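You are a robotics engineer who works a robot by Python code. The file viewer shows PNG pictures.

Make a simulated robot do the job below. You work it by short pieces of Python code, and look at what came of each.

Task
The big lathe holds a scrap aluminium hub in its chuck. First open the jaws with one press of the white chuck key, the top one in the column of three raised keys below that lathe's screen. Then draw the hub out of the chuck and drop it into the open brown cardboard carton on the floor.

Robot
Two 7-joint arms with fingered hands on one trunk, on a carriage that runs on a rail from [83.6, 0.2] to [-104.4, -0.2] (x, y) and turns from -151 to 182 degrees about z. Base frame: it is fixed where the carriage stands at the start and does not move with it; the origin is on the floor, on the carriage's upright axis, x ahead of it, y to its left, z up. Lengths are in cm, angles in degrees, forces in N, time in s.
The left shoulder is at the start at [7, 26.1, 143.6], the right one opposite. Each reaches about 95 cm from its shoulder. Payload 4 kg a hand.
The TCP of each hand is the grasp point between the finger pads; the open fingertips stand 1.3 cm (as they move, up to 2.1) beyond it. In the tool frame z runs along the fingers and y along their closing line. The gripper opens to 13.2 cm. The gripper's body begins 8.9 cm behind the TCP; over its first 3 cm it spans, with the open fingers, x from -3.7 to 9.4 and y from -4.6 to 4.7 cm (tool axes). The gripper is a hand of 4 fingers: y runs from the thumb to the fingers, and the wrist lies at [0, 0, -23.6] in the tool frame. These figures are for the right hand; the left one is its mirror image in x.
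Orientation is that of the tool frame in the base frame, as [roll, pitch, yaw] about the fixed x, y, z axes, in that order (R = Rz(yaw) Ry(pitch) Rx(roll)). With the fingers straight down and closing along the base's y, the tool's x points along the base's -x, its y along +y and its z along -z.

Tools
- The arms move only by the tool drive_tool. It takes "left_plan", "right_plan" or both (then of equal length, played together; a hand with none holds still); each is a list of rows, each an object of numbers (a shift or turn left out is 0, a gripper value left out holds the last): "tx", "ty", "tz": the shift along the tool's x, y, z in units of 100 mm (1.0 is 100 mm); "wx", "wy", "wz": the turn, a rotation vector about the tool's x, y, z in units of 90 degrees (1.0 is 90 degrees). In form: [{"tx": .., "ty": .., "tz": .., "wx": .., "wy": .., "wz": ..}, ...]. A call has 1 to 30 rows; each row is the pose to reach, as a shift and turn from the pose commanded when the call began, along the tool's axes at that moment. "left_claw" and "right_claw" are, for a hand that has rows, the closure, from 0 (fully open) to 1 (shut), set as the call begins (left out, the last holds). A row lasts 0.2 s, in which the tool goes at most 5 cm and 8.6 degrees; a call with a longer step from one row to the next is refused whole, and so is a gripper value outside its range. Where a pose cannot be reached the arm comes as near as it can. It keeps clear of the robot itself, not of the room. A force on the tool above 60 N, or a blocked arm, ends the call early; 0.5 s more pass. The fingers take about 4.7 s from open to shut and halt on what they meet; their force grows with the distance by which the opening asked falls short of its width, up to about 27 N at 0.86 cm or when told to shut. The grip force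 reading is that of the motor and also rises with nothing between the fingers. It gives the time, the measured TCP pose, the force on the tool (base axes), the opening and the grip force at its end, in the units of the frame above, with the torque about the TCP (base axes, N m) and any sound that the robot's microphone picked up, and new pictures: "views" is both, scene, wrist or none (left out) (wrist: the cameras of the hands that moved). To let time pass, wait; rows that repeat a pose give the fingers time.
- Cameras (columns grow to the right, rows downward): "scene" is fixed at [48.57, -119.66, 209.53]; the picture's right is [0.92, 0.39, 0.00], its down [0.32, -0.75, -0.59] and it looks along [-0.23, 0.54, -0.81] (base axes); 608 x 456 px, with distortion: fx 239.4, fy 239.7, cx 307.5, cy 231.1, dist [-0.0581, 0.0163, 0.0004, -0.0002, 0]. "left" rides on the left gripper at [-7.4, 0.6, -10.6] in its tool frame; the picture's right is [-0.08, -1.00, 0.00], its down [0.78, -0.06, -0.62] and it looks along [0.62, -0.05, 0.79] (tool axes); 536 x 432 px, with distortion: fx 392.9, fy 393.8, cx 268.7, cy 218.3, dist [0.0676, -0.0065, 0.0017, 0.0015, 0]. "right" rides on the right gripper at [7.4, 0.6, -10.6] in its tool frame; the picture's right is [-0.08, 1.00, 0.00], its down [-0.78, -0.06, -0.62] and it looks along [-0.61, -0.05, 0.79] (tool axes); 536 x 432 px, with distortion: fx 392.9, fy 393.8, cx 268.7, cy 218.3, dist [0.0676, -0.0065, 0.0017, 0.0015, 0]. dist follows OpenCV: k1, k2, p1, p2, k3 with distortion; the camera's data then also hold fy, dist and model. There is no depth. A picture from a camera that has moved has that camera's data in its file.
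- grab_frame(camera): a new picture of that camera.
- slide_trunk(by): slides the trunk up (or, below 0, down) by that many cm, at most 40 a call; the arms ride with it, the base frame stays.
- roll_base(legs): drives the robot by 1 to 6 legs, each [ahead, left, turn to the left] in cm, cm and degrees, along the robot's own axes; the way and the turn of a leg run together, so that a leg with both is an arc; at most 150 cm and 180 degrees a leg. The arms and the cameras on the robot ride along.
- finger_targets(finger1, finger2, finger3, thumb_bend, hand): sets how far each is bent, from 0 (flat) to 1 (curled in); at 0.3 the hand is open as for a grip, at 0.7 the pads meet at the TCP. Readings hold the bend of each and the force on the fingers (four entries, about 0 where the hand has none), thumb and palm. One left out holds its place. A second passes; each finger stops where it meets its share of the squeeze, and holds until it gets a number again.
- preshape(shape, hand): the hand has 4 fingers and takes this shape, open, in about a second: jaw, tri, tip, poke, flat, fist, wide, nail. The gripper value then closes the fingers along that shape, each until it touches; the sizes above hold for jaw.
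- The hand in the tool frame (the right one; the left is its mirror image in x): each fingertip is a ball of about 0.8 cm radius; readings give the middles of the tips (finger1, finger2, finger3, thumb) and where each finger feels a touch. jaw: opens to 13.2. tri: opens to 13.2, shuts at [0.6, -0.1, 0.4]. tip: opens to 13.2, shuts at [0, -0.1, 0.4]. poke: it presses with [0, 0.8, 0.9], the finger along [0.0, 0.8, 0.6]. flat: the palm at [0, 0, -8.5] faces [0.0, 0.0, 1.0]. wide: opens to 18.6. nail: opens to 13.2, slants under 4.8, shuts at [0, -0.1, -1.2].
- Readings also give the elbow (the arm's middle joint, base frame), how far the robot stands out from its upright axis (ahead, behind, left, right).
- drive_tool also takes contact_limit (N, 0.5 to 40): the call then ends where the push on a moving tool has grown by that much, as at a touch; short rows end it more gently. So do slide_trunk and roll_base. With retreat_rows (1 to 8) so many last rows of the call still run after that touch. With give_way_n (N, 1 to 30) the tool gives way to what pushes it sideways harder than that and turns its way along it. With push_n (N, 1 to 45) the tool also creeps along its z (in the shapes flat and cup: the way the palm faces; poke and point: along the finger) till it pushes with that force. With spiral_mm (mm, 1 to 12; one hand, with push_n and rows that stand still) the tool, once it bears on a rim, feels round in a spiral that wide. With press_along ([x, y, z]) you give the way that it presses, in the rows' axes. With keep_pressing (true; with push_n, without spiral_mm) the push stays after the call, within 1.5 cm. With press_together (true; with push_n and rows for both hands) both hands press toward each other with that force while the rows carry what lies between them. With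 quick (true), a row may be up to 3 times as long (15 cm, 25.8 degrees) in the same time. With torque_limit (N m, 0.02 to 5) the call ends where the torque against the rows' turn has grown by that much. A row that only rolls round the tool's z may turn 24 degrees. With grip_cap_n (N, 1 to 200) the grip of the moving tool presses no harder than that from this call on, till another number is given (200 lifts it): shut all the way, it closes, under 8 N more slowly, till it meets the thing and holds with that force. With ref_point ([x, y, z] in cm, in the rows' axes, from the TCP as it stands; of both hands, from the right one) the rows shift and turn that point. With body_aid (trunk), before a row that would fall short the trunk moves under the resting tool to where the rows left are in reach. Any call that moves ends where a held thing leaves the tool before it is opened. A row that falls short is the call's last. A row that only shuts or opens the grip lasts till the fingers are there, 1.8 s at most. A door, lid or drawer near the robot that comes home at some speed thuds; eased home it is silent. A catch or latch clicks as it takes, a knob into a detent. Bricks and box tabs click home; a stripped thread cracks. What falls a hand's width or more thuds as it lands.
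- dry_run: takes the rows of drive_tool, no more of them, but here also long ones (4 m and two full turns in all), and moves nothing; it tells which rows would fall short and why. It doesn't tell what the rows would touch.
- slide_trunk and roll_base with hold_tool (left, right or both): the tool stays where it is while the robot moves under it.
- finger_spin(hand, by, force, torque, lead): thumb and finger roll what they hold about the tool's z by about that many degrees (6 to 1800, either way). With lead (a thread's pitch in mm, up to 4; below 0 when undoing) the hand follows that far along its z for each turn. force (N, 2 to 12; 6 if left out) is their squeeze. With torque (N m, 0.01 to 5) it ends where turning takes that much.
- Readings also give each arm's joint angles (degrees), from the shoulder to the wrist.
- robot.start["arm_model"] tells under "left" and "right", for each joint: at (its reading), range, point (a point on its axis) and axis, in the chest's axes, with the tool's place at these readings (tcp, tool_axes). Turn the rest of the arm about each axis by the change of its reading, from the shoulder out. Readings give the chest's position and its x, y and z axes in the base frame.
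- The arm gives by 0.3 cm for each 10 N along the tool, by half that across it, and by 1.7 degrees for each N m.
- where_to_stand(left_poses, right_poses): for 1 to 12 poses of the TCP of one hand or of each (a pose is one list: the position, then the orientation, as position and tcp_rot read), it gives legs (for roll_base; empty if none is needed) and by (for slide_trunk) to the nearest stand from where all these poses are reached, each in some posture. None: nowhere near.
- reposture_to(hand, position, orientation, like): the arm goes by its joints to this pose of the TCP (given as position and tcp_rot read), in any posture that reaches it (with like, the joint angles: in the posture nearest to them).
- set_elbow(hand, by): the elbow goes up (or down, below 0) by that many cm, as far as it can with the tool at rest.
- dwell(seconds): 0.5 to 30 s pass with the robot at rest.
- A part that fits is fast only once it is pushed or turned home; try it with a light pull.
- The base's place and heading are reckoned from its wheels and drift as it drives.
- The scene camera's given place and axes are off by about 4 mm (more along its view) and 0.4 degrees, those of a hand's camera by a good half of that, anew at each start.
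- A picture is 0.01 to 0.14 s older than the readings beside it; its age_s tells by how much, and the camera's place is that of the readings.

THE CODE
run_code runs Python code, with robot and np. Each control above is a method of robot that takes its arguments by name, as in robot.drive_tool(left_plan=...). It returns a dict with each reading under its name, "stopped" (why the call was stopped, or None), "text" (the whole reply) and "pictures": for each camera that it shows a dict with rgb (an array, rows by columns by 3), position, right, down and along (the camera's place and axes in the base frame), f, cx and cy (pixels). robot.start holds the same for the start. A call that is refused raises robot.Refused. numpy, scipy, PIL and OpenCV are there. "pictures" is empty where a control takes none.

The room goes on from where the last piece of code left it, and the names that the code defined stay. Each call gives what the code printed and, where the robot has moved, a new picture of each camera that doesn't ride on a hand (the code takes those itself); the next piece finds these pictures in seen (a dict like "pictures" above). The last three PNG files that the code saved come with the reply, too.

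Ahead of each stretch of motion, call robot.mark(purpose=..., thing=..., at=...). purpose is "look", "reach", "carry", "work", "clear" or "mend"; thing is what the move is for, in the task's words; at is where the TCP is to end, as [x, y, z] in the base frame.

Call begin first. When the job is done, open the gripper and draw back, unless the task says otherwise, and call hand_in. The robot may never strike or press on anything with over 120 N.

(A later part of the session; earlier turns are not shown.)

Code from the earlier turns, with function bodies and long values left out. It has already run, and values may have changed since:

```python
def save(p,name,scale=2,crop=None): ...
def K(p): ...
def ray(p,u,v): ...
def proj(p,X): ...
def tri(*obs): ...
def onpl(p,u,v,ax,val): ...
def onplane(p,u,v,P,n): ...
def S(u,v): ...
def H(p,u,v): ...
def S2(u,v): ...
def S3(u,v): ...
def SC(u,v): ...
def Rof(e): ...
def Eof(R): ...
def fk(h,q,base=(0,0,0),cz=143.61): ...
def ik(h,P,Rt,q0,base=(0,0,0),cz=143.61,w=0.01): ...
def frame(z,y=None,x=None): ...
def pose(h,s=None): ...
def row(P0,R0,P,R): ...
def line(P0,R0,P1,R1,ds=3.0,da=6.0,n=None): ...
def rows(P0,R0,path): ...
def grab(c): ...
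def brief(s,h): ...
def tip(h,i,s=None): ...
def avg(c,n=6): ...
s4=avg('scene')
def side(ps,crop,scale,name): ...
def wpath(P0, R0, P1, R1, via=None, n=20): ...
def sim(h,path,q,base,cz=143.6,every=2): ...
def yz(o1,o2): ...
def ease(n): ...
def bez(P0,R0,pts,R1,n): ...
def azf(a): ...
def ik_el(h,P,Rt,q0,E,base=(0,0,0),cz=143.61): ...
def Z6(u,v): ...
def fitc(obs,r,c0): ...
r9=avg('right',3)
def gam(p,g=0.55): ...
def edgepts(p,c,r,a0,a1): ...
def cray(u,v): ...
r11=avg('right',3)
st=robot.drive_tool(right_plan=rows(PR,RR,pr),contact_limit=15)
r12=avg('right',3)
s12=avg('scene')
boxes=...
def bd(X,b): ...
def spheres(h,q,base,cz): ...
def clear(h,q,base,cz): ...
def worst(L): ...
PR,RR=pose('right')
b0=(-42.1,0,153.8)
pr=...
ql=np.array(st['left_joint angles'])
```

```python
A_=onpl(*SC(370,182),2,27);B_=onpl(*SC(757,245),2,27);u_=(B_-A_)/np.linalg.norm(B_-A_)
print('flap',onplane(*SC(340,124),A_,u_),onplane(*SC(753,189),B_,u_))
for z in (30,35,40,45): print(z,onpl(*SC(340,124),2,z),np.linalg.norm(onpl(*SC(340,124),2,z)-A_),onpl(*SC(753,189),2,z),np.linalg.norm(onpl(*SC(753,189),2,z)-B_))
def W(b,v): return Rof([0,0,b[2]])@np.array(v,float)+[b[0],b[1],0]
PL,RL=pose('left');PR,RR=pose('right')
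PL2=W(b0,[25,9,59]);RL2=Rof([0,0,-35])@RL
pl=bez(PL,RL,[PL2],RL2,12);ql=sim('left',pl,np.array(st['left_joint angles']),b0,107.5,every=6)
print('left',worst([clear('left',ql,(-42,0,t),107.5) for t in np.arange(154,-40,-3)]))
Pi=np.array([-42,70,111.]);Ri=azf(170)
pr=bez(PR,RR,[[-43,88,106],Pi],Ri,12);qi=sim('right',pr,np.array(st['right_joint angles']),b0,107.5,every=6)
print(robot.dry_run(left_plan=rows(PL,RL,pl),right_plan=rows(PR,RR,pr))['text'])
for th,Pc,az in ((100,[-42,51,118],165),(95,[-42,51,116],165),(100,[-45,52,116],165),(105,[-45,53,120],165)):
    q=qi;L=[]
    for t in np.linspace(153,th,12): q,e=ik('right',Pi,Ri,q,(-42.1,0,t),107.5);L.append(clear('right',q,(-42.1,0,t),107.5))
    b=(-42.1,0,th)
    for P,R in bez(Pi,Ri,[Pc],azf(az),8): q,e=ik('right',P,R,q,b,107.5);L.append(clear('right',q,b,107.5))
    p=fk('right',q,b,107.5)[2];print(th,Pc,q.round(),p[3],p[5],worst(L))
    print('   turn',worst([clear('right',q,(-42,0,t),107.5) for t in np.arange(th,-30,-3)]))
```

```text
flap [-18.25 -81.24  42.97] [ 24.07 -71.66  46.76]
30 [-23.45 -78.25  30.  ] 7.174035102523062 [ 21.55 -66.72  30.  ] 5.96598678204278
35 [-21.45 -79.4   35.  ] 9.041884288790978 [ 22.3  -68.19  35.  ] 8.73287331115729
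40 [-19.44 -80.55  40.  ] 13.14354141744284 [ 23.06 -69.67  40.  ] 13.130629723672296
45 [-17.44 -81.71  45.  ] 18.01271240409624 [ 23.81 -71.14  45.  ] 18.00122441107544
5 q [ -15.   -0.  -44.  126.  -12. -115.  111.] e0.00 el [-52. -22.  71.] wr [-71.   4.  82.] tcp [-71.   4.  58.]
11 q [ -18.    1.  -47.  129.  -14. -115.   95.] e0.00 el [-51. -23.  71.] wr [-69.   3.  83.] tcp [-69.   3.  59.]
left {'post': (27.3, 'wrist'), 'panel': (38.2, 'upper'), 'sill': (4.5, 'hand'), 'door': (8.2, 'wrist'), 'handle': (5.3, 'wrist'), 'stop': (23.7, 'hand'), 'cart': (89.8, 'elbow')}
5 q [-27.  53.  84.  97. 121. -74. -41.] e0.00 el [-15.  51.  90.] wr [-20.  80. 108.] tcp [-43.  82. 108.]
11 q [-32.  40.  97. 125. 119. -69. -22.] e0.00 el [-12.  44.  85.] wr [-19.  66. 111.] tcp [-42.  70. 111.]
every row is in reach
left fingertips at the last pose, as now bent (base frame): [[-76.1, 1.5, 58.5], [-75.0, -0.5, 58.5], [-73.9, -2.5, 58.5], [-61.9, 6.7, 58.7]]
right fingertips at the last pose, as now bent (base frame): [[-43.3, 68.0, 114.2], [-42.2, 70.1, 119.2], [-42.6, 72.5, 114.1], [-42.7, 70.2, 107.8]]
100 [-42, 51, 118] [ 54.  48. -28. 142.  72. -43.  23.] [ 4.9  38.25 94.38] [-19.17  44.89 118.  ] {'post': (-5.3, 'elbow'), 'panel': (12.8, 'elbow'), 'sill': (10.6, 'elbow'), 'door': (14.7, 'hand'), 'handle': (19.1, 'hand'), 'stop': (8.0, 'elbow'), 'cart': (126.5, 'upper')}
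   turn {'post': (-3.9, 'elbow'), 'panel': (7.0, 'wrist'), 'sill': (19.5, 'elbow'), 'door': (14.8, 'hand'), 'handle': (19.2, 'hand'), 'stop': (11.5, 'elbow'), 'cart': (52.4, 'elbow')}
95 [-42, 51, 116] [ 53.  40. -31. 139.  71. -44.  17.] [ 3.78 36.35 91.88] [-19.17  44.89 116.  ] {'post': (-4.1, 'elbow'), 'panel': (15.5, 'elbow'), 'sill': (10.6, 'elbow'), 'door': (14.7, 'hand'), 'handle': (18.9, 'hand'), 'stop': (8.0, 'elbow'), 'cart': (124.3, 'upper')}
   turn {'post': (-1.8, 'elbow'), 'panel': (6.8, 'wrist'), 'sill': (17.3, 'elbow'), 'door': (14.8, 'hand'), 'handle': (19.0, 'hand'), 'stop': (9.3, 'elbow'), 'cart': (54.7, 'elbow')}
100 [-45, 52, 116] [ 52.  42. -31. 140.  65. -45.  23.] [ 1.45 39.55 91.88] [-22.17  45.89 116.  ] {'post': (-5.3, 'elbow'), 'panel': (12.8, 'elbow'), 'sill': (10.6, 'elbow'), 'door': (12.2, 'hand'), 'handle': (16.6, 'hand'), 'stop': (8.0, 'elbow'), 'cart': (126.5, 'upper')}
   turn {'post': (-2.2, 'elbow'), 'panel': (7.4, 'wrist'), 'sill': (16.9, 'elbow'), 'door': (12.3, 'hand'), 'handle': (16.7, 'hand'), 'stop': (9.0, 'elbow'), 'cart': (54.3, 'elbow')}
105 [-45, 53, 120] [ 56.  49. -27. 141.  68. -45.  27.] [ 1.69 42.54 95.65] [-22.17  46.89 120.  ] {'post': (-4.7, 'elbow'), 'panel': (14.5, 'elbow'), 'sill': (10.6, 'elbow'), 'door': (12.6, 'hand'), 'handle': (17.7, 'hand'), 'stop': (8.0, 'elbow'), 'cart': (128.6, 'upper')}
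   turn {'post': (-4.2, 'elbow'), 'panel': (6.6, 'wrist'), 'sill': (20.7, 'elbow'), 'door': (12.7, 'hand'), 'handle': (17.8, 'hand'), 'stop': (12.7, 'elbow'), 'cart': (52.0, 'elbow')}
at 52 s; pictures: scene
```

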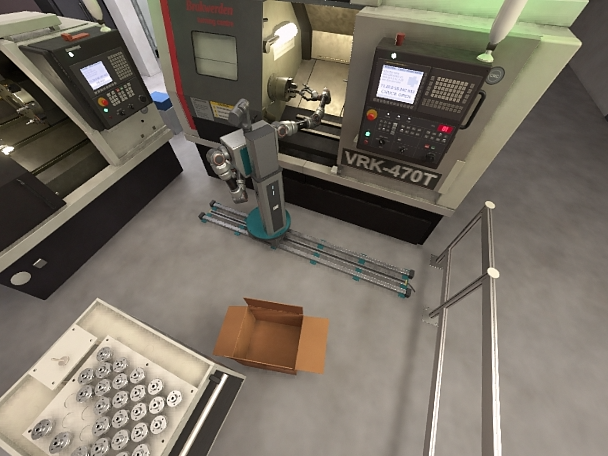

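```python
PL2=W(b0,[22,4,59]);RL2=Rof([0,0,-45])@RL
pl=bez(PL,RL,[PL2],RL2,15);ql=sim('left',pl,np.array(st['left_joint angles']),b0,107.5,every=8)
Pi=np.array([-49,59.5,102.]);Ri=azf(183)
pr=bez(PR,RR,[[-43,84,104],Pi],Ri,15);qi=sim('right',pr,np.array(st['right_joint angles']),b0,107.5,every=3)
print(robot.dry_run(left_plan=rows(PL,RL,pl),right_plan=rows(PR,RR,pr))['text'])
def sweep(ql,qr,way,cz=107.5):
    for a,b in zip(way[:-1],way[1:]):
        B=[(a[0]+(b[0]-a[0])*t,0,a[1]+(b[1]-a[1])*t) for t in np.linspace(0,1,25)]
        print(a,b);print('  R',worst([clear('right',qr,x,cz) for x in B]));print('  L',worst([clear('left',ql,x,cz) for x in B]))
sweep(ql,qi,[(-42,153.8),(-42,132)])
sweep(ql,qi,[(-42,153.8),(-56,132),(-56,85),(6,-12)])
```

```text
7 q [ -16.   -0.  -50.  125.  -13. -114.  109.] e0.00 el [-52. -22.  71.] wr [-68.   6.  82.] tcp [-68.   6.  58.]
14 q [ -17.    1.  -57.  126.  -16. -115.   94.] e0.00 el [-50. -23.  71.] wr [-64.   6.  83.] tcp [-64.   6.  59.]
2 q [-20.  63.  73.  74. 127. -79. -56.] e0.01 el [-18.  56.  94.] wr [-21.  88. 104.] tcp [-45.  89. 104.]
5 q [-26.  51.  79.  95. 126. -76. -48.] e0.00 el [-15.  51.  89.] wr [-21.  81. 104.] tcp [-45.  81. 104.]
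8 q [-30.  42.  82. 113. 126. -72. -41.] e0.00 el [-14.  46.  85.] wr [-23.  73. 103.] tcp [-46.  73. 103.]
11 q [-32.  34.  83. 128. 126. -69. -36.] e0.00 el [-13.  41.  82.] wr [-24.  66. 102.] tcp [-48.  65. 102.]
14 q [-34.  28.  84. 138. 126. -66. -33.] e0.00 el [-13.  37.  81.] wr [-25.  61. 102.] tcp [-49.  60. 102.]
every row is in reach
left fingertips at the last pose, as now bent (base frame): [[-71.4, 6.0, 58.6], [-70.6, 3.8, 58.6], [-69.9, 1.6, 58.6], [-56.4, 8.6, 58.7]]
right fingertips at the last pose, as now bent (base frame): [[-49.8, 57.3, 105.2], [-49.2, 59.6, 110.2], [-50.1, 61.8, 105.1], [-49.7, 59.6, 98.8]]
(-42, 153.8) (-42, 132)
  R {'post': (4.8, 'fore'), 'panel': (24.8, 'fore'), 'sill': (6.7, 'elbow'), 'door': (13.1, 'hand'), 'handle': (18.1, 'hand'), 'stop': (6.3, 'elbow'), 'cart': (136.2, 'elbow')}
  L {'post': (62.3, 'wrist'), 'panel': (77.7, 'wrist'), 'sill': (17.1, 'hand'), 'door': (17.1, 'hand'), 'handle': (16.0, 'wrist'), 'stop': (57.9, 'wrist'), 'cart': (90.2, 'elbow')}
(-42, 153.8) (-56, 132)
  R {'post': (12.8, 'elbow'), 'panel': (37.8, 'fore'), 'sill': (6.7, 'elbow'), 'door': (13.1, 'hand'), 'handle': (18.1, 'hand'), 'stop': (8.9, 'elbow'), 'cart': (136.2, 'elbow')}
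  L {'post': (68.2, 'wrist'), 'panel': (81.9, 'wrist'), 'sill': (17.1, 'hand'), 'door': (16.9, 'hand'), 'handle': (15.3, 'hand'), 'stop': (63.7, 'wrist'), 'cart': (90.2, 'elbow')}
(-56, 132) (-56, 85)
  R {'post': (2.7, 'wrist'), 'panel': (13.9, 'wrist'), 'sill': (14.7, 'elbow'), 'door': (19.0, 'hand'), 'handle': (20.7, 'upper'), 'stop': (17.2, 'elbow'), 'cart': (98.7, 'elbow')}
  L {'post': (59.0, 'hand'), 'panel': (78.4, 'wrist'), 'sill': (9.4, 'hand'), 'door': (8.4, 'wrist'), 'handle': (3.9, 'wrist'), 'stop': (53.9, 'hand'), 'cart': (95.0, 'elbow')}
(-56, 85) (6, -12)
  R {'post': (11.7, 'hand'), 'panel': (9.8, 'hand'), 'sill': (30.0, 'hand'), 'door': (42.3, 'upper'), 'handle': (40.9, 'upper'), 'stop': (23.1, 'hand'), 'cart': (47.9, 'wrist')}
  L {'post': (8.6, 'upper'), 'panel': (0.8, 'upper'), 'sill': (8.6, 'hand'), 'door': (8.4, 'wrist'), 'handle': (4.0, 'wrist'), 'stop': (7.8, 'elbow'), 'cart': (111.6, 'hand')}
at 52 s; pictures: scene
```

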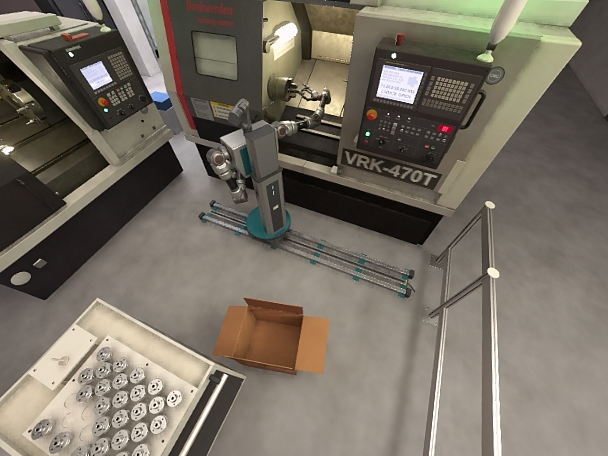

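```python
Pi=np.array([-50,58.5,102.]);Ri=azf(183)
pr=bez(PR,RR,[[-43,84,104],Pi],Ri,15)
robot.mark(purpose='carry',thing='scrap aluminium hub',at=Pi.tolist())
st=robot.drive_tool(left_plan=rows(PL,RL,pl),right_plan=rows(PR,RR,pr))
brief(st,'right');brief(st,'left')
ql=np.array(st['left_joint angles']);qi=np.array(st['right_joint angles'])
sweep(ql,qi,[(-42,153.8),(-42,132)])
sweep(ql,qi,[(-42,153.8),(-61,132),(-61,88),(-5,-12)])
r13=grab('right');save(gam(r13,.7),'r.png');save(avg('scene'),'s.png',5,(190,50,390,250))
```

```text
stopped: None t 55.6
  position [-50.08, 58.57, 101.92]
  tcp_rot [90.1, 0.3, -87.1]
  force [0.0, 0.6, -0.2]
  ft_torque [-0.04, -0.03, 0.0]
  finger_gap 5.25
  grasp_force 15.6
  finger forces [7.1, 0.0, 7.5, 0.1, 16.3, 0.1]
  joint angles [-36.3, 27.7, 82.6, 140.4, 125.3, -62.5, -33.8]
  elbow [-11.11, 36.46, 82.02]
 base [-41.99, -0.46, 153.8] chest [-42.08, -0.18, 107.57]
{'right_touch': [[1.86, 2.83, 0.95], None, [-1.96, 2.62, 0.92], [-0.03, -2.52, 0.69]], "left joints allow a turn about the tool's z of": [270.0, -30.0], "right joints allow a turn about the tool's z of": [230.0, -160.0]}
stopped: None t 55.6
  position [-63.68, 6.19, 59.13]
  tcp_rot [179.8, 0.1, -71.4]
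  force [0.1, 0.1, -0.2]
  ft_torque [-0.02, -0.02, 0.01]
  finger_gap 13.17
  grasp_force 0.0
  finger forces [0.0, 0.1, 0.0, 0.0, 0.0, 0.1]
  joint angles [-17.0, 1.0, -57.5, 126.0, -15.5, -115.1, 94.6]
  elbow [-50.67, -22.82, 71.37]
 base [-41.99, -0.46, 153.8] chest [-42.08, -0.18, 107.57]
{'right_touch': [[1.86, 2.83, 0.95], None, [-1.96, 2.62, 0.92], [-0.03, -2.52, 0.69]], "left joints allow a turn about the tool's z of": [270.0, -30.0], "right joints allow a turn about the tool's z of": [230.0, -160.0]}
(-42, 153.8) (-42, 132)
  R {'post': (5.4, 'fore'), 'panel': (25.6, 'fore'), 'sill': (7.5, 'elbow'), 'door': (11.7, 'hand'), 'handle': (16.7, 'hand'), 'stop': (6.4, 'elbow'), 'cart': (135.5, 'elbow')}
  L {'post': (62.3, 'wrist'), 'panel': (77.8, 'wrist'), 'sill': (16.9, 'hand'), 'door': (16.9, 'hand'), 'handle': (15.9, 'wrist'), 'stop': (57.8, 'wrist'), 'cart': (90.4, 'elbow')}
(-42, 153.8) (-61, 132)
  R {'post': (12.0, 'elbow'), 'panel': (38.5, 'elbow'), 'sill': (7.5, 'elbow'), 'door': (11.7, 'hand'), 'handle': (16.5, 'upper'), 'stop': (8.4, 'elbow'), 'cart': (135.5, 'elbow')}
  L {'post': (68.2, 'wrist'), 'panel': (81.9, 'wrist'), 'sill': (16.9, 'hand'), 'door': (16.8, 'hand'), 'handle': (16.5, 'hand'), 'stop': (63.7, 'wrist'), 'cart': (90.4, 'elbow')}
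(-61, 132) (-61, 88)
  R {'post': (8.1, 'wrist'), 'panel': (18.7, 'wrist'), 'sill': (15.7, 'elbow'), 'door': (13.6, 'hand'), 'handle': (16.5, 'upper'), 'stop': (19.7, 'wrist'), 'cart': (100.0, 'elbow')}
  L {'post': (65.1, 'hand'), 'panel': (83.9, 'wrist'), 'sill': (9.5, 'hand'), 'door': (8.5, 'wrist'), 'handle': (3.5, 'wrist'), 'stop': (60.0, 'hand'), 'cart': (95.2, 'elbow')}
(-61, 88) (-5, -12)
  R {'post': (14.3, 'hand'), 'panel': (13.5, 'hand'), 'sill': (28.4, 'hand'), 'door': (37.8, 'upper'), 'handle': (36.1, 'upper'), 'stop': (23.8, 'hand'), 'cart': (49.0, 'wrist')}
  L {'post': (10.3, 'upper'), 'panel': (10.8, 'upper'), 'sill': (8.4, 'hand'), 'door': (8.1, 'wrist'), 'handle': (3.2, 'wrist'), 'stop': (8.8, 'elbow'), 'cart': (111.0, 'hand')}
at 56 s; pictures: scene, r.png, s.png
```

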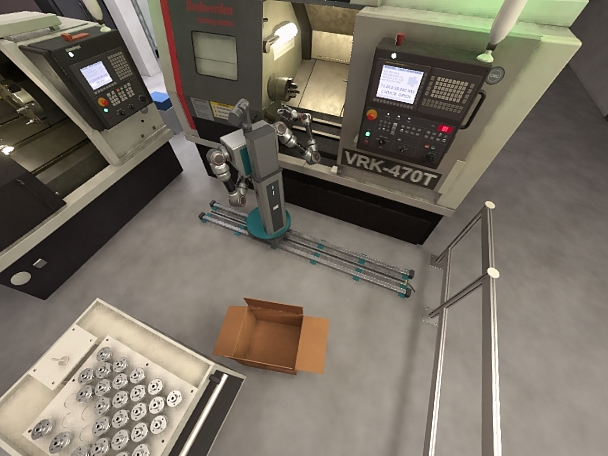

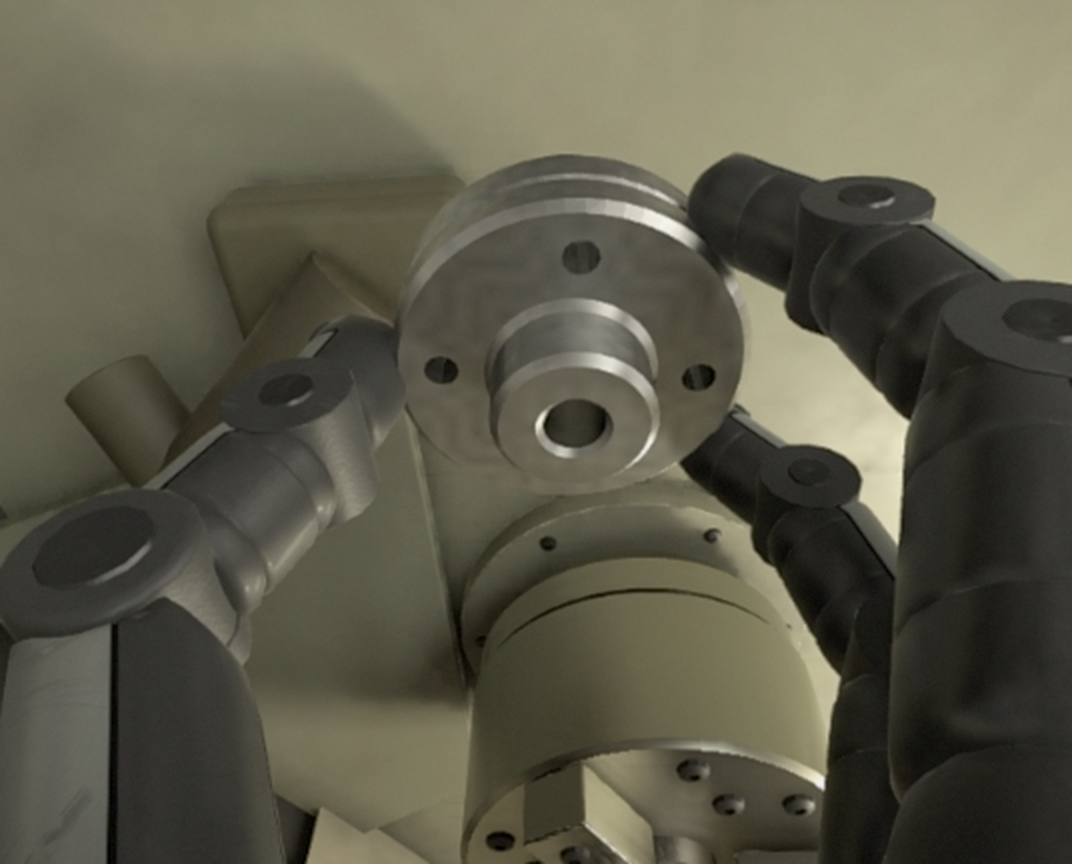

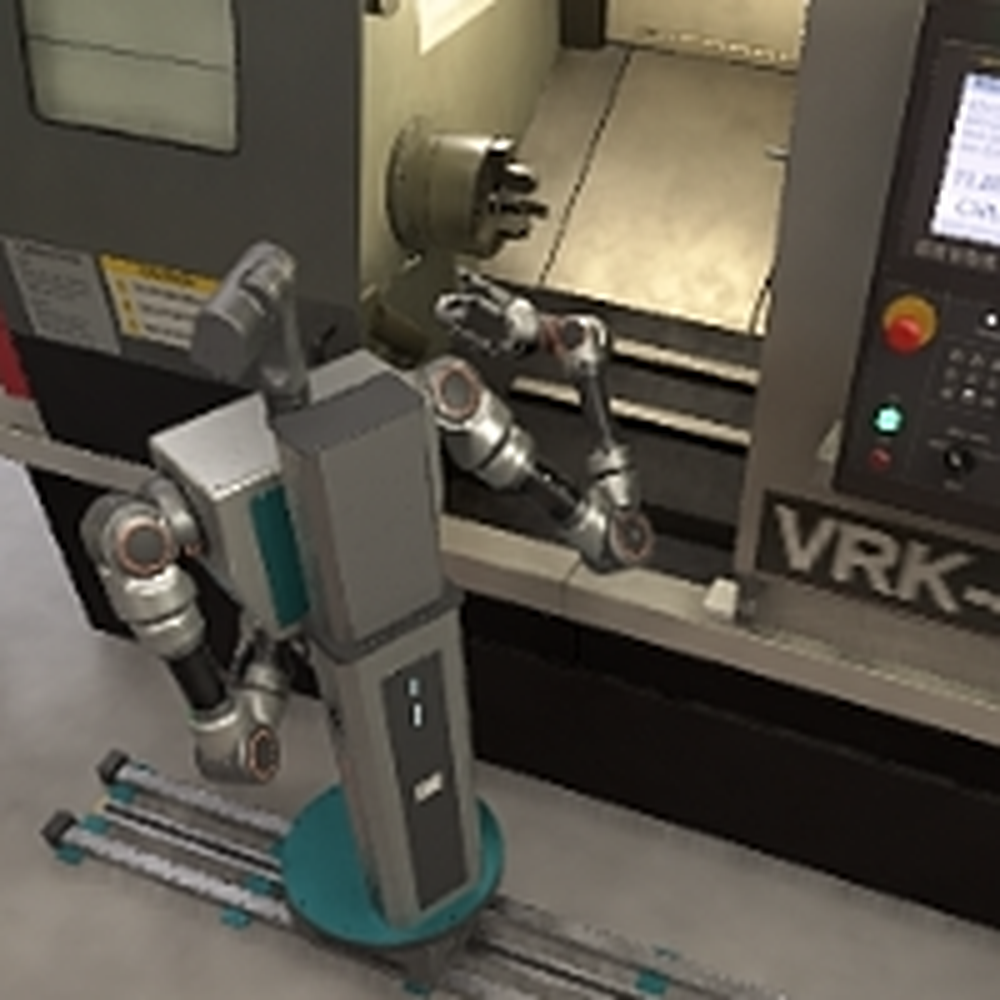

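```python
def leg(th0,dx,dth):
    v=Rof([0,0,-(th0+dth/2)])@np.array([dx,0,0.])/np.sinc(dth/360);return [float(v[0]),float(v[1]),float(dth)]
def tcp_at(x0,th):
    bx,by,bt=st['robot x, y, heading'];return (Rof([0,0,th-bt])@(np.array(st['right_position'])-[bx,0,0])+[x0,0,0]).tolist()
robot.mark(purpose='carry',thing='scrap aluminium hub',at=tcp_at(-61,132))
print(leg(153.8,-19,-21.8))
st=robot.roll_base(legs=[leg(153.8,-19,-21.8)])
print(st['text'])
```

```text
[15.245890562510443, 11.530376472282072, -21.8]
clock: 57.7
left_position: [-78.95, 13.77, 59.17]
left_tcp_rot: [179.9, 0.0, -93.1]
left_force: [1.0, -0.2, -0.2]
left_ft_torque: [0.05, 0.01, -0.01]
left_finger_gap: 13.17
left_grasp_force: 0.0
left_shape: jaw
left_bend: [0.3, 0.3, 0.3, 0.3]
left_finger forces: [0.1, 0.0, 0.0, 0.1, 0.0, 0.0]
left_fingertips: [[-2.29, 7.42, 0.51], [-0.08, 7.45, 0.48], [2.33, 7.4, 0.48], [0.06, -7.58, 0.37]]
left_joint angles: [-17.0, 0.9, -57.3, 126.0, -15.3, -115.1, 94.6]
left_elbow: [-77.96, -18.26, 71.38]
right_position: [-46.75, 57.28, 101.86]
right_tcp_rot: [89.9, 0.0, -108.9]
right_force: [0.1, -0.2, 0.8]
right_ft_torque: [-0.02, -0.06, 0.0]
right_finger_gap: 5.25
right_grasp_force: 15.2
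right_shape: fingers
right_bend: [0.55, 0.22, 0.55, 0.62]
right_finger forces: [7.3, 0.0, 7.4, 0.0, 16.2, 0.0]
right_fingertips: [[2.27, 3.16, 0.92], [0.07, 8.18, 0.23], [-2.31, 3.08, 1.04], [0.02, -3.26, 0.73]]
right_touch: [[1.92, 2.79, 1.08], -, [-1.87, 2.71, 0.9], [0.03, -2.52, 0.73]]
right_joint angles: [-36.2, 27.6, 82.5, 140.4, 125.5, -62.4, -33.7]
right_elbow: [-19.44, 21.82, 81.73]
trunk travel left (down, up): [-55.3, 38.7]
robot x, y, heading: [-61.65, -0.45, 132.1]
stands out: [51.9, 119.6, 55.9, 131.8]
chest position: [-61.1, -0.11, 107.49]
chest axes: [[-0.6681, 0.744, 0.0], [-0.744, -0.6681, 0.0003], [0.0003, 0.0002, 1.0]]
at 58 s; pictures: scene
```

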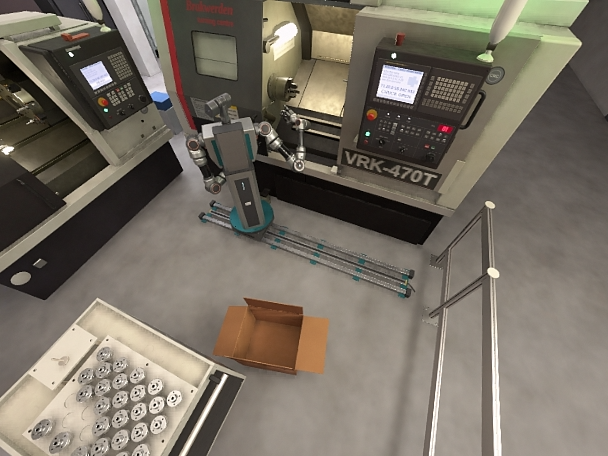

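```python
robot.mark(purpose='carry',thing='scrap aluminium hub',at=tcp_at(-5,-12))
st=robot.roll_base(legs=[[0,0,-44],leg(88,56,-100)])
brief(st,'right');print(st['left_position'],st['chest axes']);print([l for l in st['text'].split('\n') if ':' not in l or 'heard' in l])
s14=avg('scene');save(s14,'s.png',4,(190,130,440,390))
```

```text
stopped: None t 64.6
  position [14.32, -55.81, 102.0]
  tcp_rot [89.8, 0.0, 104.5]
  force [0.0, 0.2, 0.1]
  ft_torque [-0.05, 0.07, 0.01]
  finger_gap 5.25
  grasp_force 15.4
  finger forces [7.3, 0.1, 7.4, 0.0, 16.2, 0.1]
  joint angles [-36.2, 27.6, 82.5, 140.4, 125.5, -62.4, -33.7]
  elbow [-27.85, -42.13, 81.94]
 base [-5.76, -0.23, -14.7] chest [-5.3, -0.06, 107.55]
{'right_touch': [[1.91, 2.77, 0.96], None, [-1.9, 2.74, 0.92], [0.01, -2.53, 0.72]], 'cut short': 'leg 2'}
[17.24, -1.8, 59.09] [[0.9671, -0.2545, 0.0001], [0.2545, 0.9671, -0.0003], [0.0, 0.0003, 1.0]]
[]
at 65 s; pictures: scene, s.png
```

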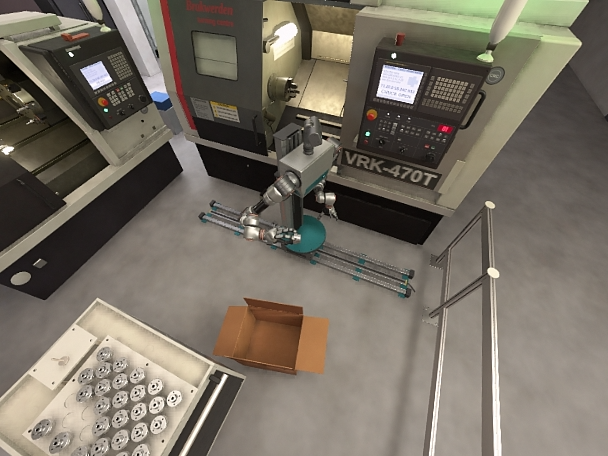

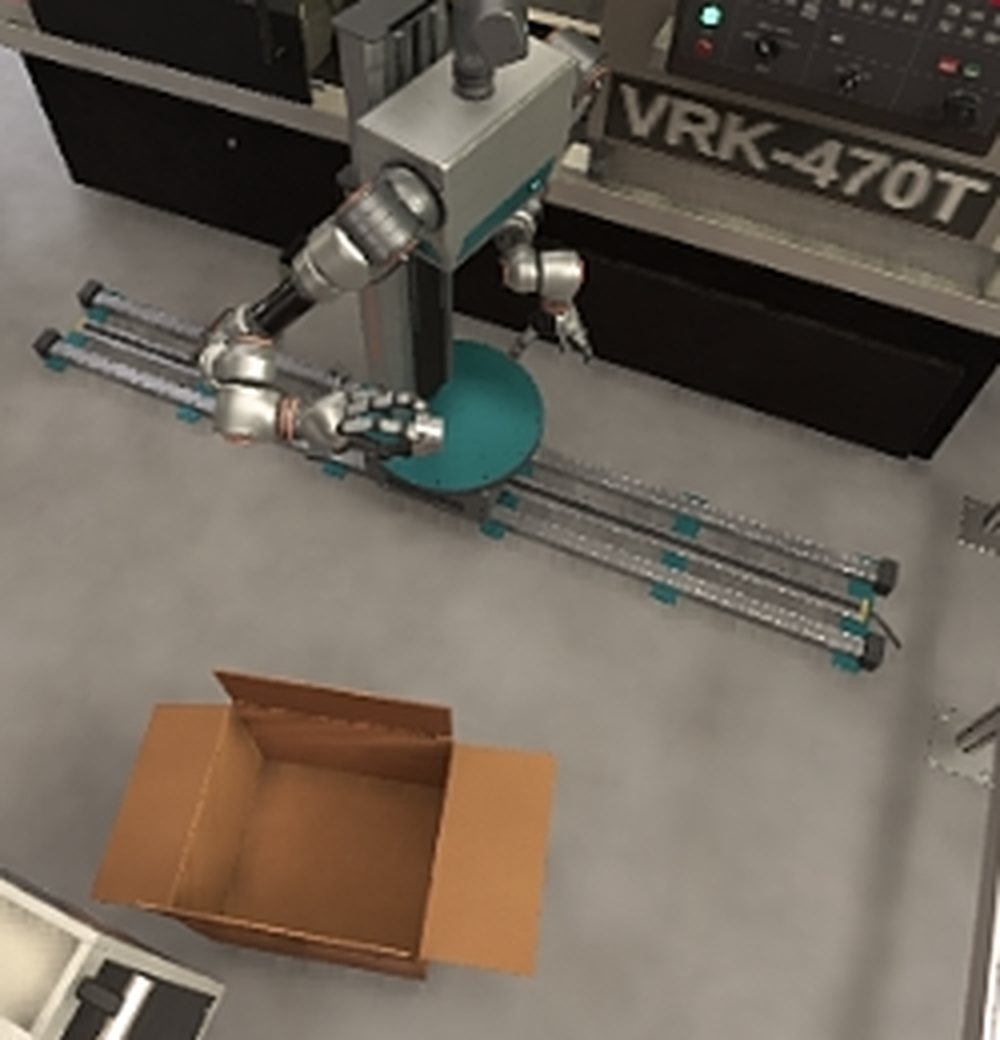

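```python
b1=(-5.3,0,-14.7);PR,RR=pose('right')
Pd=np.array([6,-93,59.]);Rd=frame([0.08,-0.2,-0.98],y=[0.5,-0.87,0])
pr=bez(PR,RR,[[16,-80,80],Pd],Rd,22)
d=robot.dry_run(right_plan=rows(PR,RR,pr));print(d['text'])
q=sim('right',pr,np.array(st['right_joint angles']),b1,107.5,every=3)
F=np.array([np.array([-18,-81.5,z])*(1-t)+np.array([24,-71.3,z])*t for t in np.linspace(0,1,40) for z in (30,35,40,46)])
def flapclear(q,cz): return min((round(float(np.linalg.norm(F-s[0],axis=1).min()-s[1]),1),s[2]) for s in spheres('right',q,b1,cz))
print([(cz,flapclear(q,cz)) for cz in (85,82,79.5,77)])
assert d['text'].startswith('every')
robot.mark(purpose='carry',thing='scrap aluminium hub',at=Pd.tolist())
st=robot.drive_tool(right_plan=rows(PR,RR,pr))
brief(st,'right')
print([(cz,flapclear(np.array(st['right_joint angles']),cz)) for cz in (85,82,79.5,77)])
r15=avg('right',2);save(r15,'r.png');s15=avg('scene');save(s15,'s.png',4,(190,130,440,390))
```

```text
every row is in reach
right fingertips at the last pose, as now bent (base frame): [[9.5, -94.8, 58.6], [10.0, -100.1, 60.4], [5.5, -97.1, 58.6], [4.4, -90.5, 57.5]]
2 q [-41.  30.  79. 137. 116. -60. -29.] e0.00 el [-30. -42.  84.] wr [ -9. -64. 101.] tcp [ 15. -60.  98.]
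5 q [-46.  34.  73. 133. 102. -56. -20.] e0.00 el [-31. -44.  86.] wr [ -8. -66.  99.] tcp [ 14. -67.  92.]
8 q [-49.  39.  66. 126.  88. -55.  -8.] e0.00 el [-31. -47.  89.] wr [ -6. -70.  97.] tcp [ 14. -72.  86.]
11 q [-49.  46.  59. 117.  76. -55.   3.] e0.00 el [-29. -50.  90.] wr [ -4. -73.  95.] tcp [ 13. -78.  79.]
14 q [-47.  53.  49. 105.  68. -57.  14.] e0.00 el [-26. -54.  92.] wr [ -1. -78.  92.] tcp [ 11. -83.  73.]
17 q [-41.  63.  34.  89.  67. -56.  22.] e0.00 el [-22. -58.  94.] wr [  1. -82.  88.] tcp [  9. -88.  66.]
20 q [-15.  68.   5.  67.  68. -59.  22.] e0.02 el [-14. -60.  93.] wr [  4. -88.  83.] tcp [  6. -92.  60.]
21 q [ -9.  67.   0.  62.  67. -61.  21.] e0.01 el [-13. -60.  93.] wr [  4. -88.  82.] tcp [  6. -93.  59.]
[(85, (7.7, 'hand')), (82, (7.4, 'wrist')), (79.5, (5.6, 'fore')), (77, (3.5, 'fore'))]
stopped: None t 69.4
  position [5.91, -93.17, 58.86]
  tcp_rot [168.0, 2.0, 29.9]
  force [-0.3, 0.8, -0.6]
  ft_torque [0.01, 0.0, -0.03]
  finger_gap 5.29
  grasp_force 15.9
  finger forces [8.0, 0.1, 8.2, 0.0, 15.5, 0.0]
  joint angles [-8.0, 67.2, -1.1, 61.5, 67.5, -60.6, 20.6]
  elbow [-12.72, -60.7, 92.93]
 base [-5.75, -0.24, -14.8] chest [-5.13, -0.03, 107.52]
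{'right_touch': [[1.9, 2.85, 1.0], None, [-1.85, 2.84, 1.01], [-0.03, -2.43, 0.74]], "right joints allow a turn about the tool's z of": [200.0, -190.0]}
[(85, (7.8, 'hand')), (82, (7.4, 'wrist')), (79.5, (5.6, 'fore')), (77, (3.5, 'fore'))]
at 69 s; pictures: scene, r.png, s.png
```

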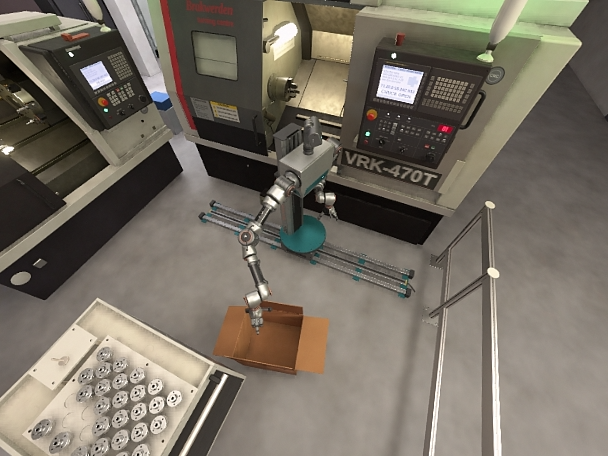

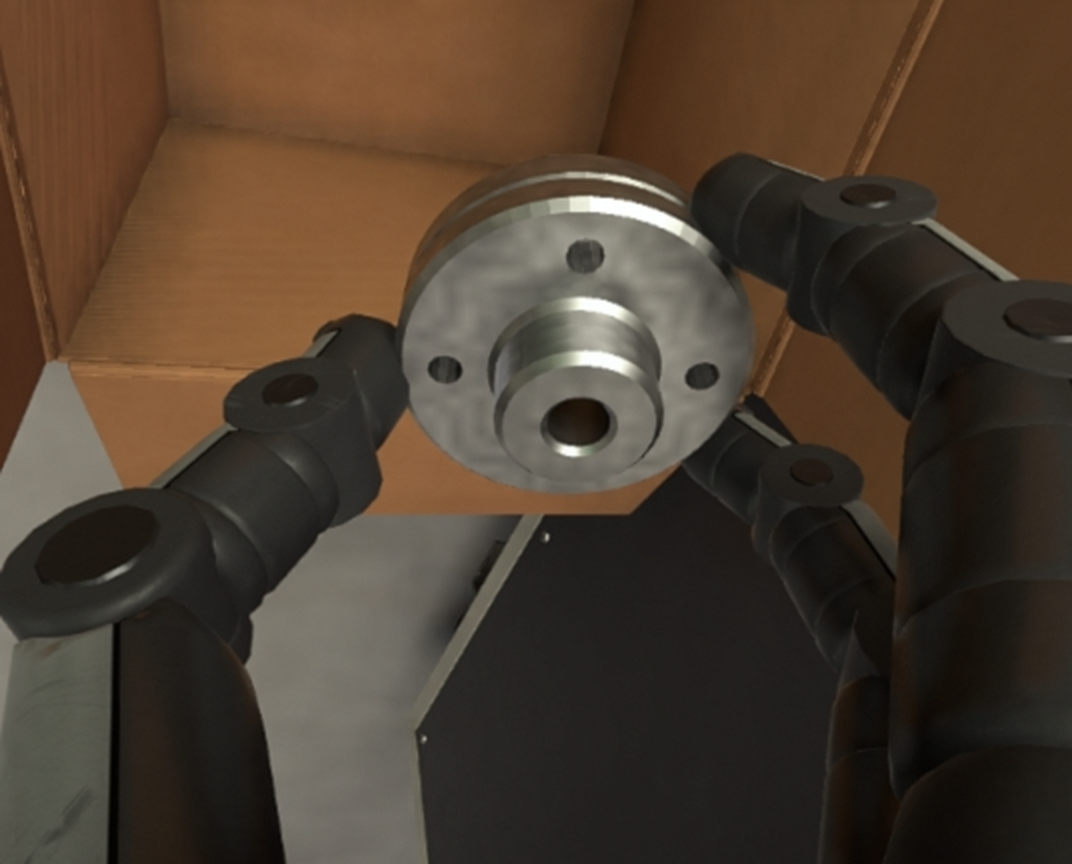

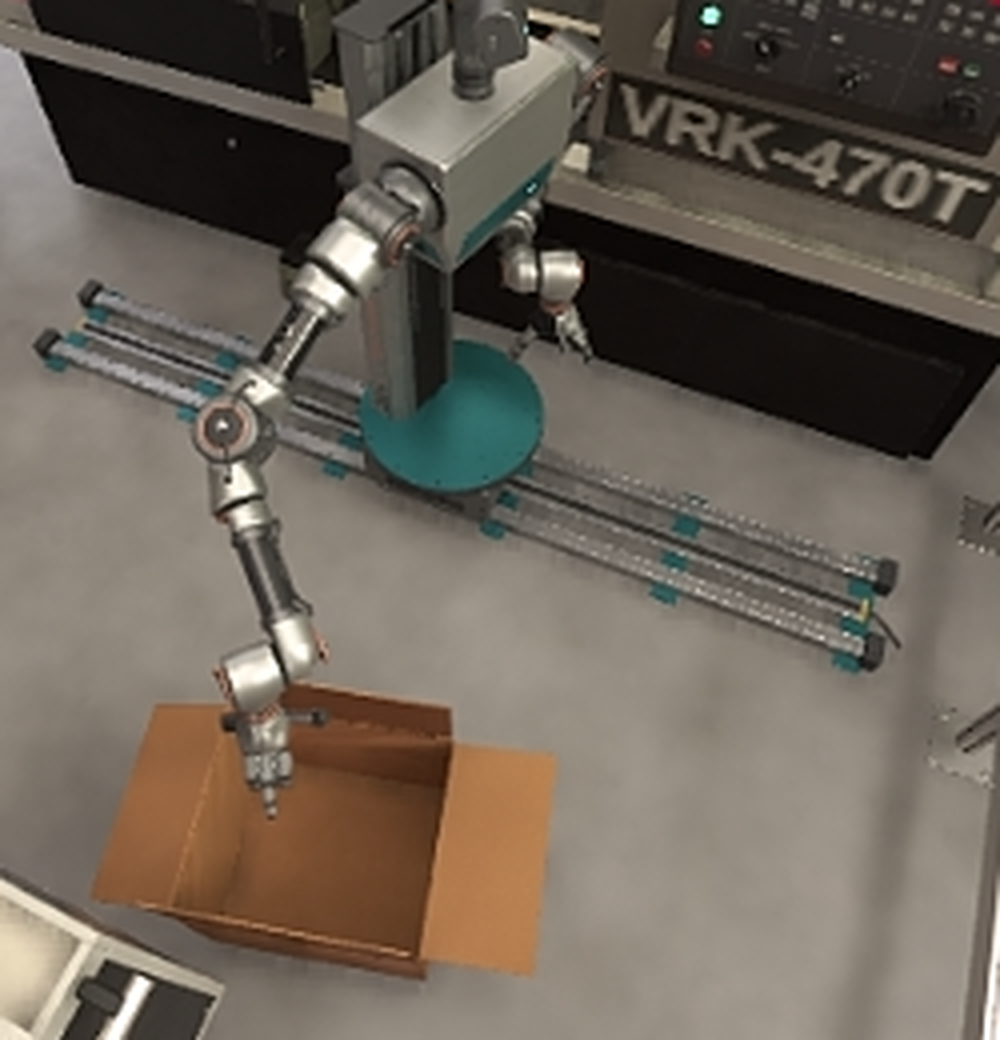

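```python
print('rim near-left',tri(SC(370,182),H(r15,57,360)))
print('rim far-left',onpl(*H(r15,752,397),2,27))
print('floor',tri(SC(428,277),H(r15,170,119)),onpl(*H(r15,170,119),2,.5),onpl(*H(r15,595,175),2,.5))
print('hinge',onpl(*H(r15,5,120),2,27),onpl(*H(r15,930,5),2,27))
print('flap side edge',onplane(*H(r15,0,472),A_,u_),onplane(*H(r15,44,365),A_,u_),'far flap',onplane(*H(r15,795,440),A_,u_),onplane(*H(r15,765,400),A_,u_))
print('far flap top',onpl(*SC(200,531),2,45),onpl(*SC(682,620),2,45))
```

```text
rim near-left (array([-17.39, -82.41,  28.8 ]), [0.11, 0.11])
rim far-left [  -8.06 -125.28   27.  ]
floor (array([-16.95, -82.7 ,  -8.52]), [0.89, 0.89]) [-12.86 -83.65   0.5 ] [  -4.   -117.86    0.5 ]
hinge [ -6.14 -79.    27.  ] [  16.43 -119.17   27.  ]
flap side edge [-18.   -82.24  37.28] [-18.07 -81.94  28.5 ] far flap [  -7.18 -124.92   33.22] [  -7.19 -124.9    28.7 ]
far flap top [  -9.01 -119.28   45.  ] [  33.52 -108.38   45.  ]
at 69 s; pictures: none, as the robot has not moved
```

```python
PR,RR=pose('right')
robot.mark(purpose='carry',thing='scrap aluminium hub',at=(PR+[0,0,-27]).tolist())
st=robot.slide_trunk(by=-27)
brief(st,'right');print(st['left_position'],st['left_force'])
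assert st['stopped'] is None and st['right_grasp_force']>8
robot.mark(purpose='clear',thing='scrap aluminium hub',at=st['right_position'])
st=robot.drive_tool(right_plan=[{'tz':0}],right_claw=0)
brief(st,'right');print(st['text'].split('\n')[-2:])
r16=avg('right',2);save(r16,'r.png');s16=avg('scene');save(s16,'s.png',7,(195,280,345,390))
```

```text
stopped: None t 73.2
  position [6.12, -93.49, 33.1]
  tcp_rot [166.9, 2.1, 29.9]
  force [1.0, 0.7, 0.5]
  ft_torque [0.04, 0.03, -0.02]
  finger_gap 5.29
  grasp_force 15.8
  finger forces [8.0, 0.1, 8.4, 0.0, 15.7, 0.1]
  joint angles [-8.0, 67.9, -1.3, 61.7, 67.9, -60.1, 20.8]
  elbow [-12.71, -60.63, 66.39]
 base [-5.75, -0.24, -14.8] chest [-5.26, 0.38, 80.66]
{'right_touch': [[1.9, 2.84, 1.06], None, [-1.88, 2.8, 0.95], [0.04, -2.34, 0.71]], 'the right forearm leant on something, up to 49 N': '', 'hardest press of base, trunk or arm so far': '49 N'}
[17.38, -1.81, 31.98] [0.3, -0.9, -0.2]
stopped: None t 75.2
  position [6.14, -93.48, 33.15]
  tcp_rot [166.9, 2.1, 29.9]
  force [0.9, -0.4, -0.8]
  ft_torque [-0.03, -0.03, -0.01]
  finger_gap 13.05
  grasp_force 0.1
  finger forces [0.0, 0.1, 0.1, 0.1, 0.0, 0.0]
  joint angles [-8.3, 68.0, -1.2, 61.9, 68.0, -60.1, 20.9]
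  elbow [-12.93, -61.03, 66.12]
 base [-5.75, -0.23, -14.8] chest [-5.25, 0.36, 80.63]
{'left_mean force': [-0.13, -0.02, 0.05], 'right_mean force': [0.07, 0.04, -0.39], "right joints allow a turn about the tool's z of": [200.0, -190.0], 'the right forearm leant on something, up to 50 N': '', 'heard': 'thud', 'hardest press of base, trunk or arm so far': '50 N'}
['heard: thud', 'hardest press of base, trunk or arm so far: 50 N']
at 75 s; hardest press of base, trunk or arm so far: 50 N; pictures: scene, r.png, s.png
```

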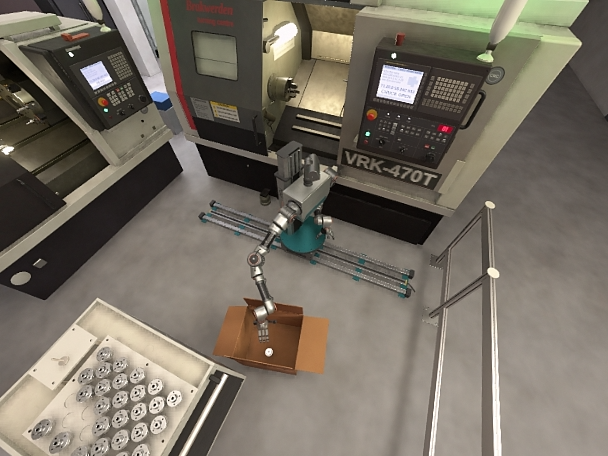

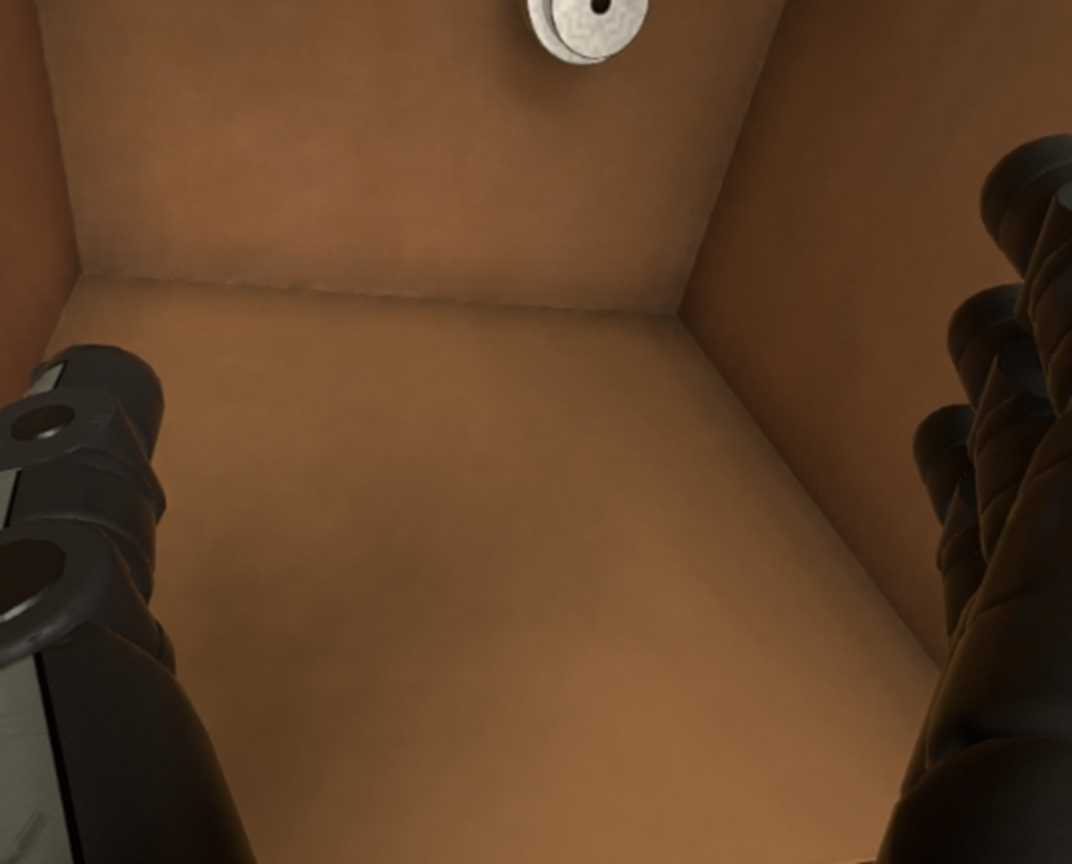

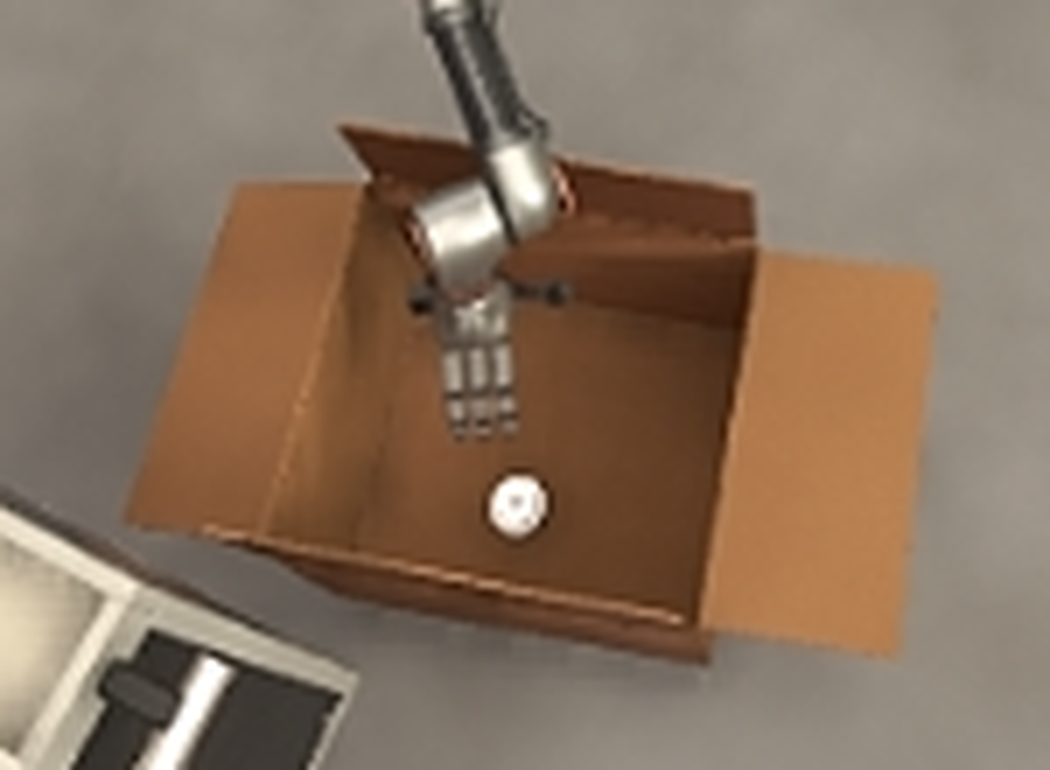

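```python
PR,RR=pose('right')
robot.mark(purpose='clear',thing='brown cardboard carton',at=(PR+[0,0,34]).tolist())
st=robot.slide_trunk(by=35)
print(st['text'])
s17=avg('scene');side([s4,s17],(195,280,345,390),5,'s.png');side([s4,s17],(250,30,500,180),3,'s2.png')
```

```text
clock: 79.9
left_position: [17.36, -1.89, 66.91]
left_tcp_rot: [180.0, 0.0, 120.1]
left_force: [-0.5, -0.2, -0.4]
left_ft_torque: [0.0, -0.02, -0.07]
left_finger_gap: 13.17
left_grasp_force: 0.0
left_shape: jaw
left_bend: [0.3, 0.3, 0.3, 0.3]
left_finger forces: [0.0, 0.0, 0.0, 0.1, 0.1, 0.0]
left_fingertips: [[-2.29, 7.42, 0.51], [-0.08, 7.45, 0.48], [2.33, 7.4, 0.48], [0.06, -7.58, 0.37]]
left_joint angles: [-17.0, 0.9, -57.3, 125.9, -15.3, -115.0, 94.6]
left_elbow: [-1.59, 23.83, 79.22]
right_position: [5.94, -92.99, 66.88]
right_tcp_rot: [167.8, 2.0, 29.9]
right_force: [0.1, -0.4, -0.4]
right_ft_torque: [0.03, -0.02, 0.0]
right_finger_gap: 13.06
right_grasp_force: 0.0
right_shape: jaw
right_bend: [0.3, 0.3, 0.3, 0.31]
right_finger forces: [0.0, 0.1, 0.1, 0.0, 0.0, 0.0]
right_fingertips: [[2.28, 7.36, 0.54], [-0.03, 7.39, 0.53], [-2.27, 7.45, 0.55], [0.06, -7.7, 0.34]]
right_joint angles: [-8.4, 67.6, -1.6, 61.8, 68.0, -60.1, 21.0]
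right_elbow: [-12.75, -60.43, 101.05]
the right forearm leant on something, up to 45 N
trunk travel left (down, up): [-63.3, 30.7]
robot x, y, heading: [-5.75, -0.24, -14.8]
stands out: [109.2, 119.3, 40.0, 95.2]
chest position: [-5.18, -0.16, 115.55]
chest axes: [[0.967, -0.2547, 0.0], [0.2547, 0.967, 0.0001], [0.0, -0.0001, 1.0]]
hardest press of base, trunk or arm so far: 50 N
at 80 s; hardest press of base, trunk or arm so far: 50 N; pictures: scene, s.png, s2.png
```

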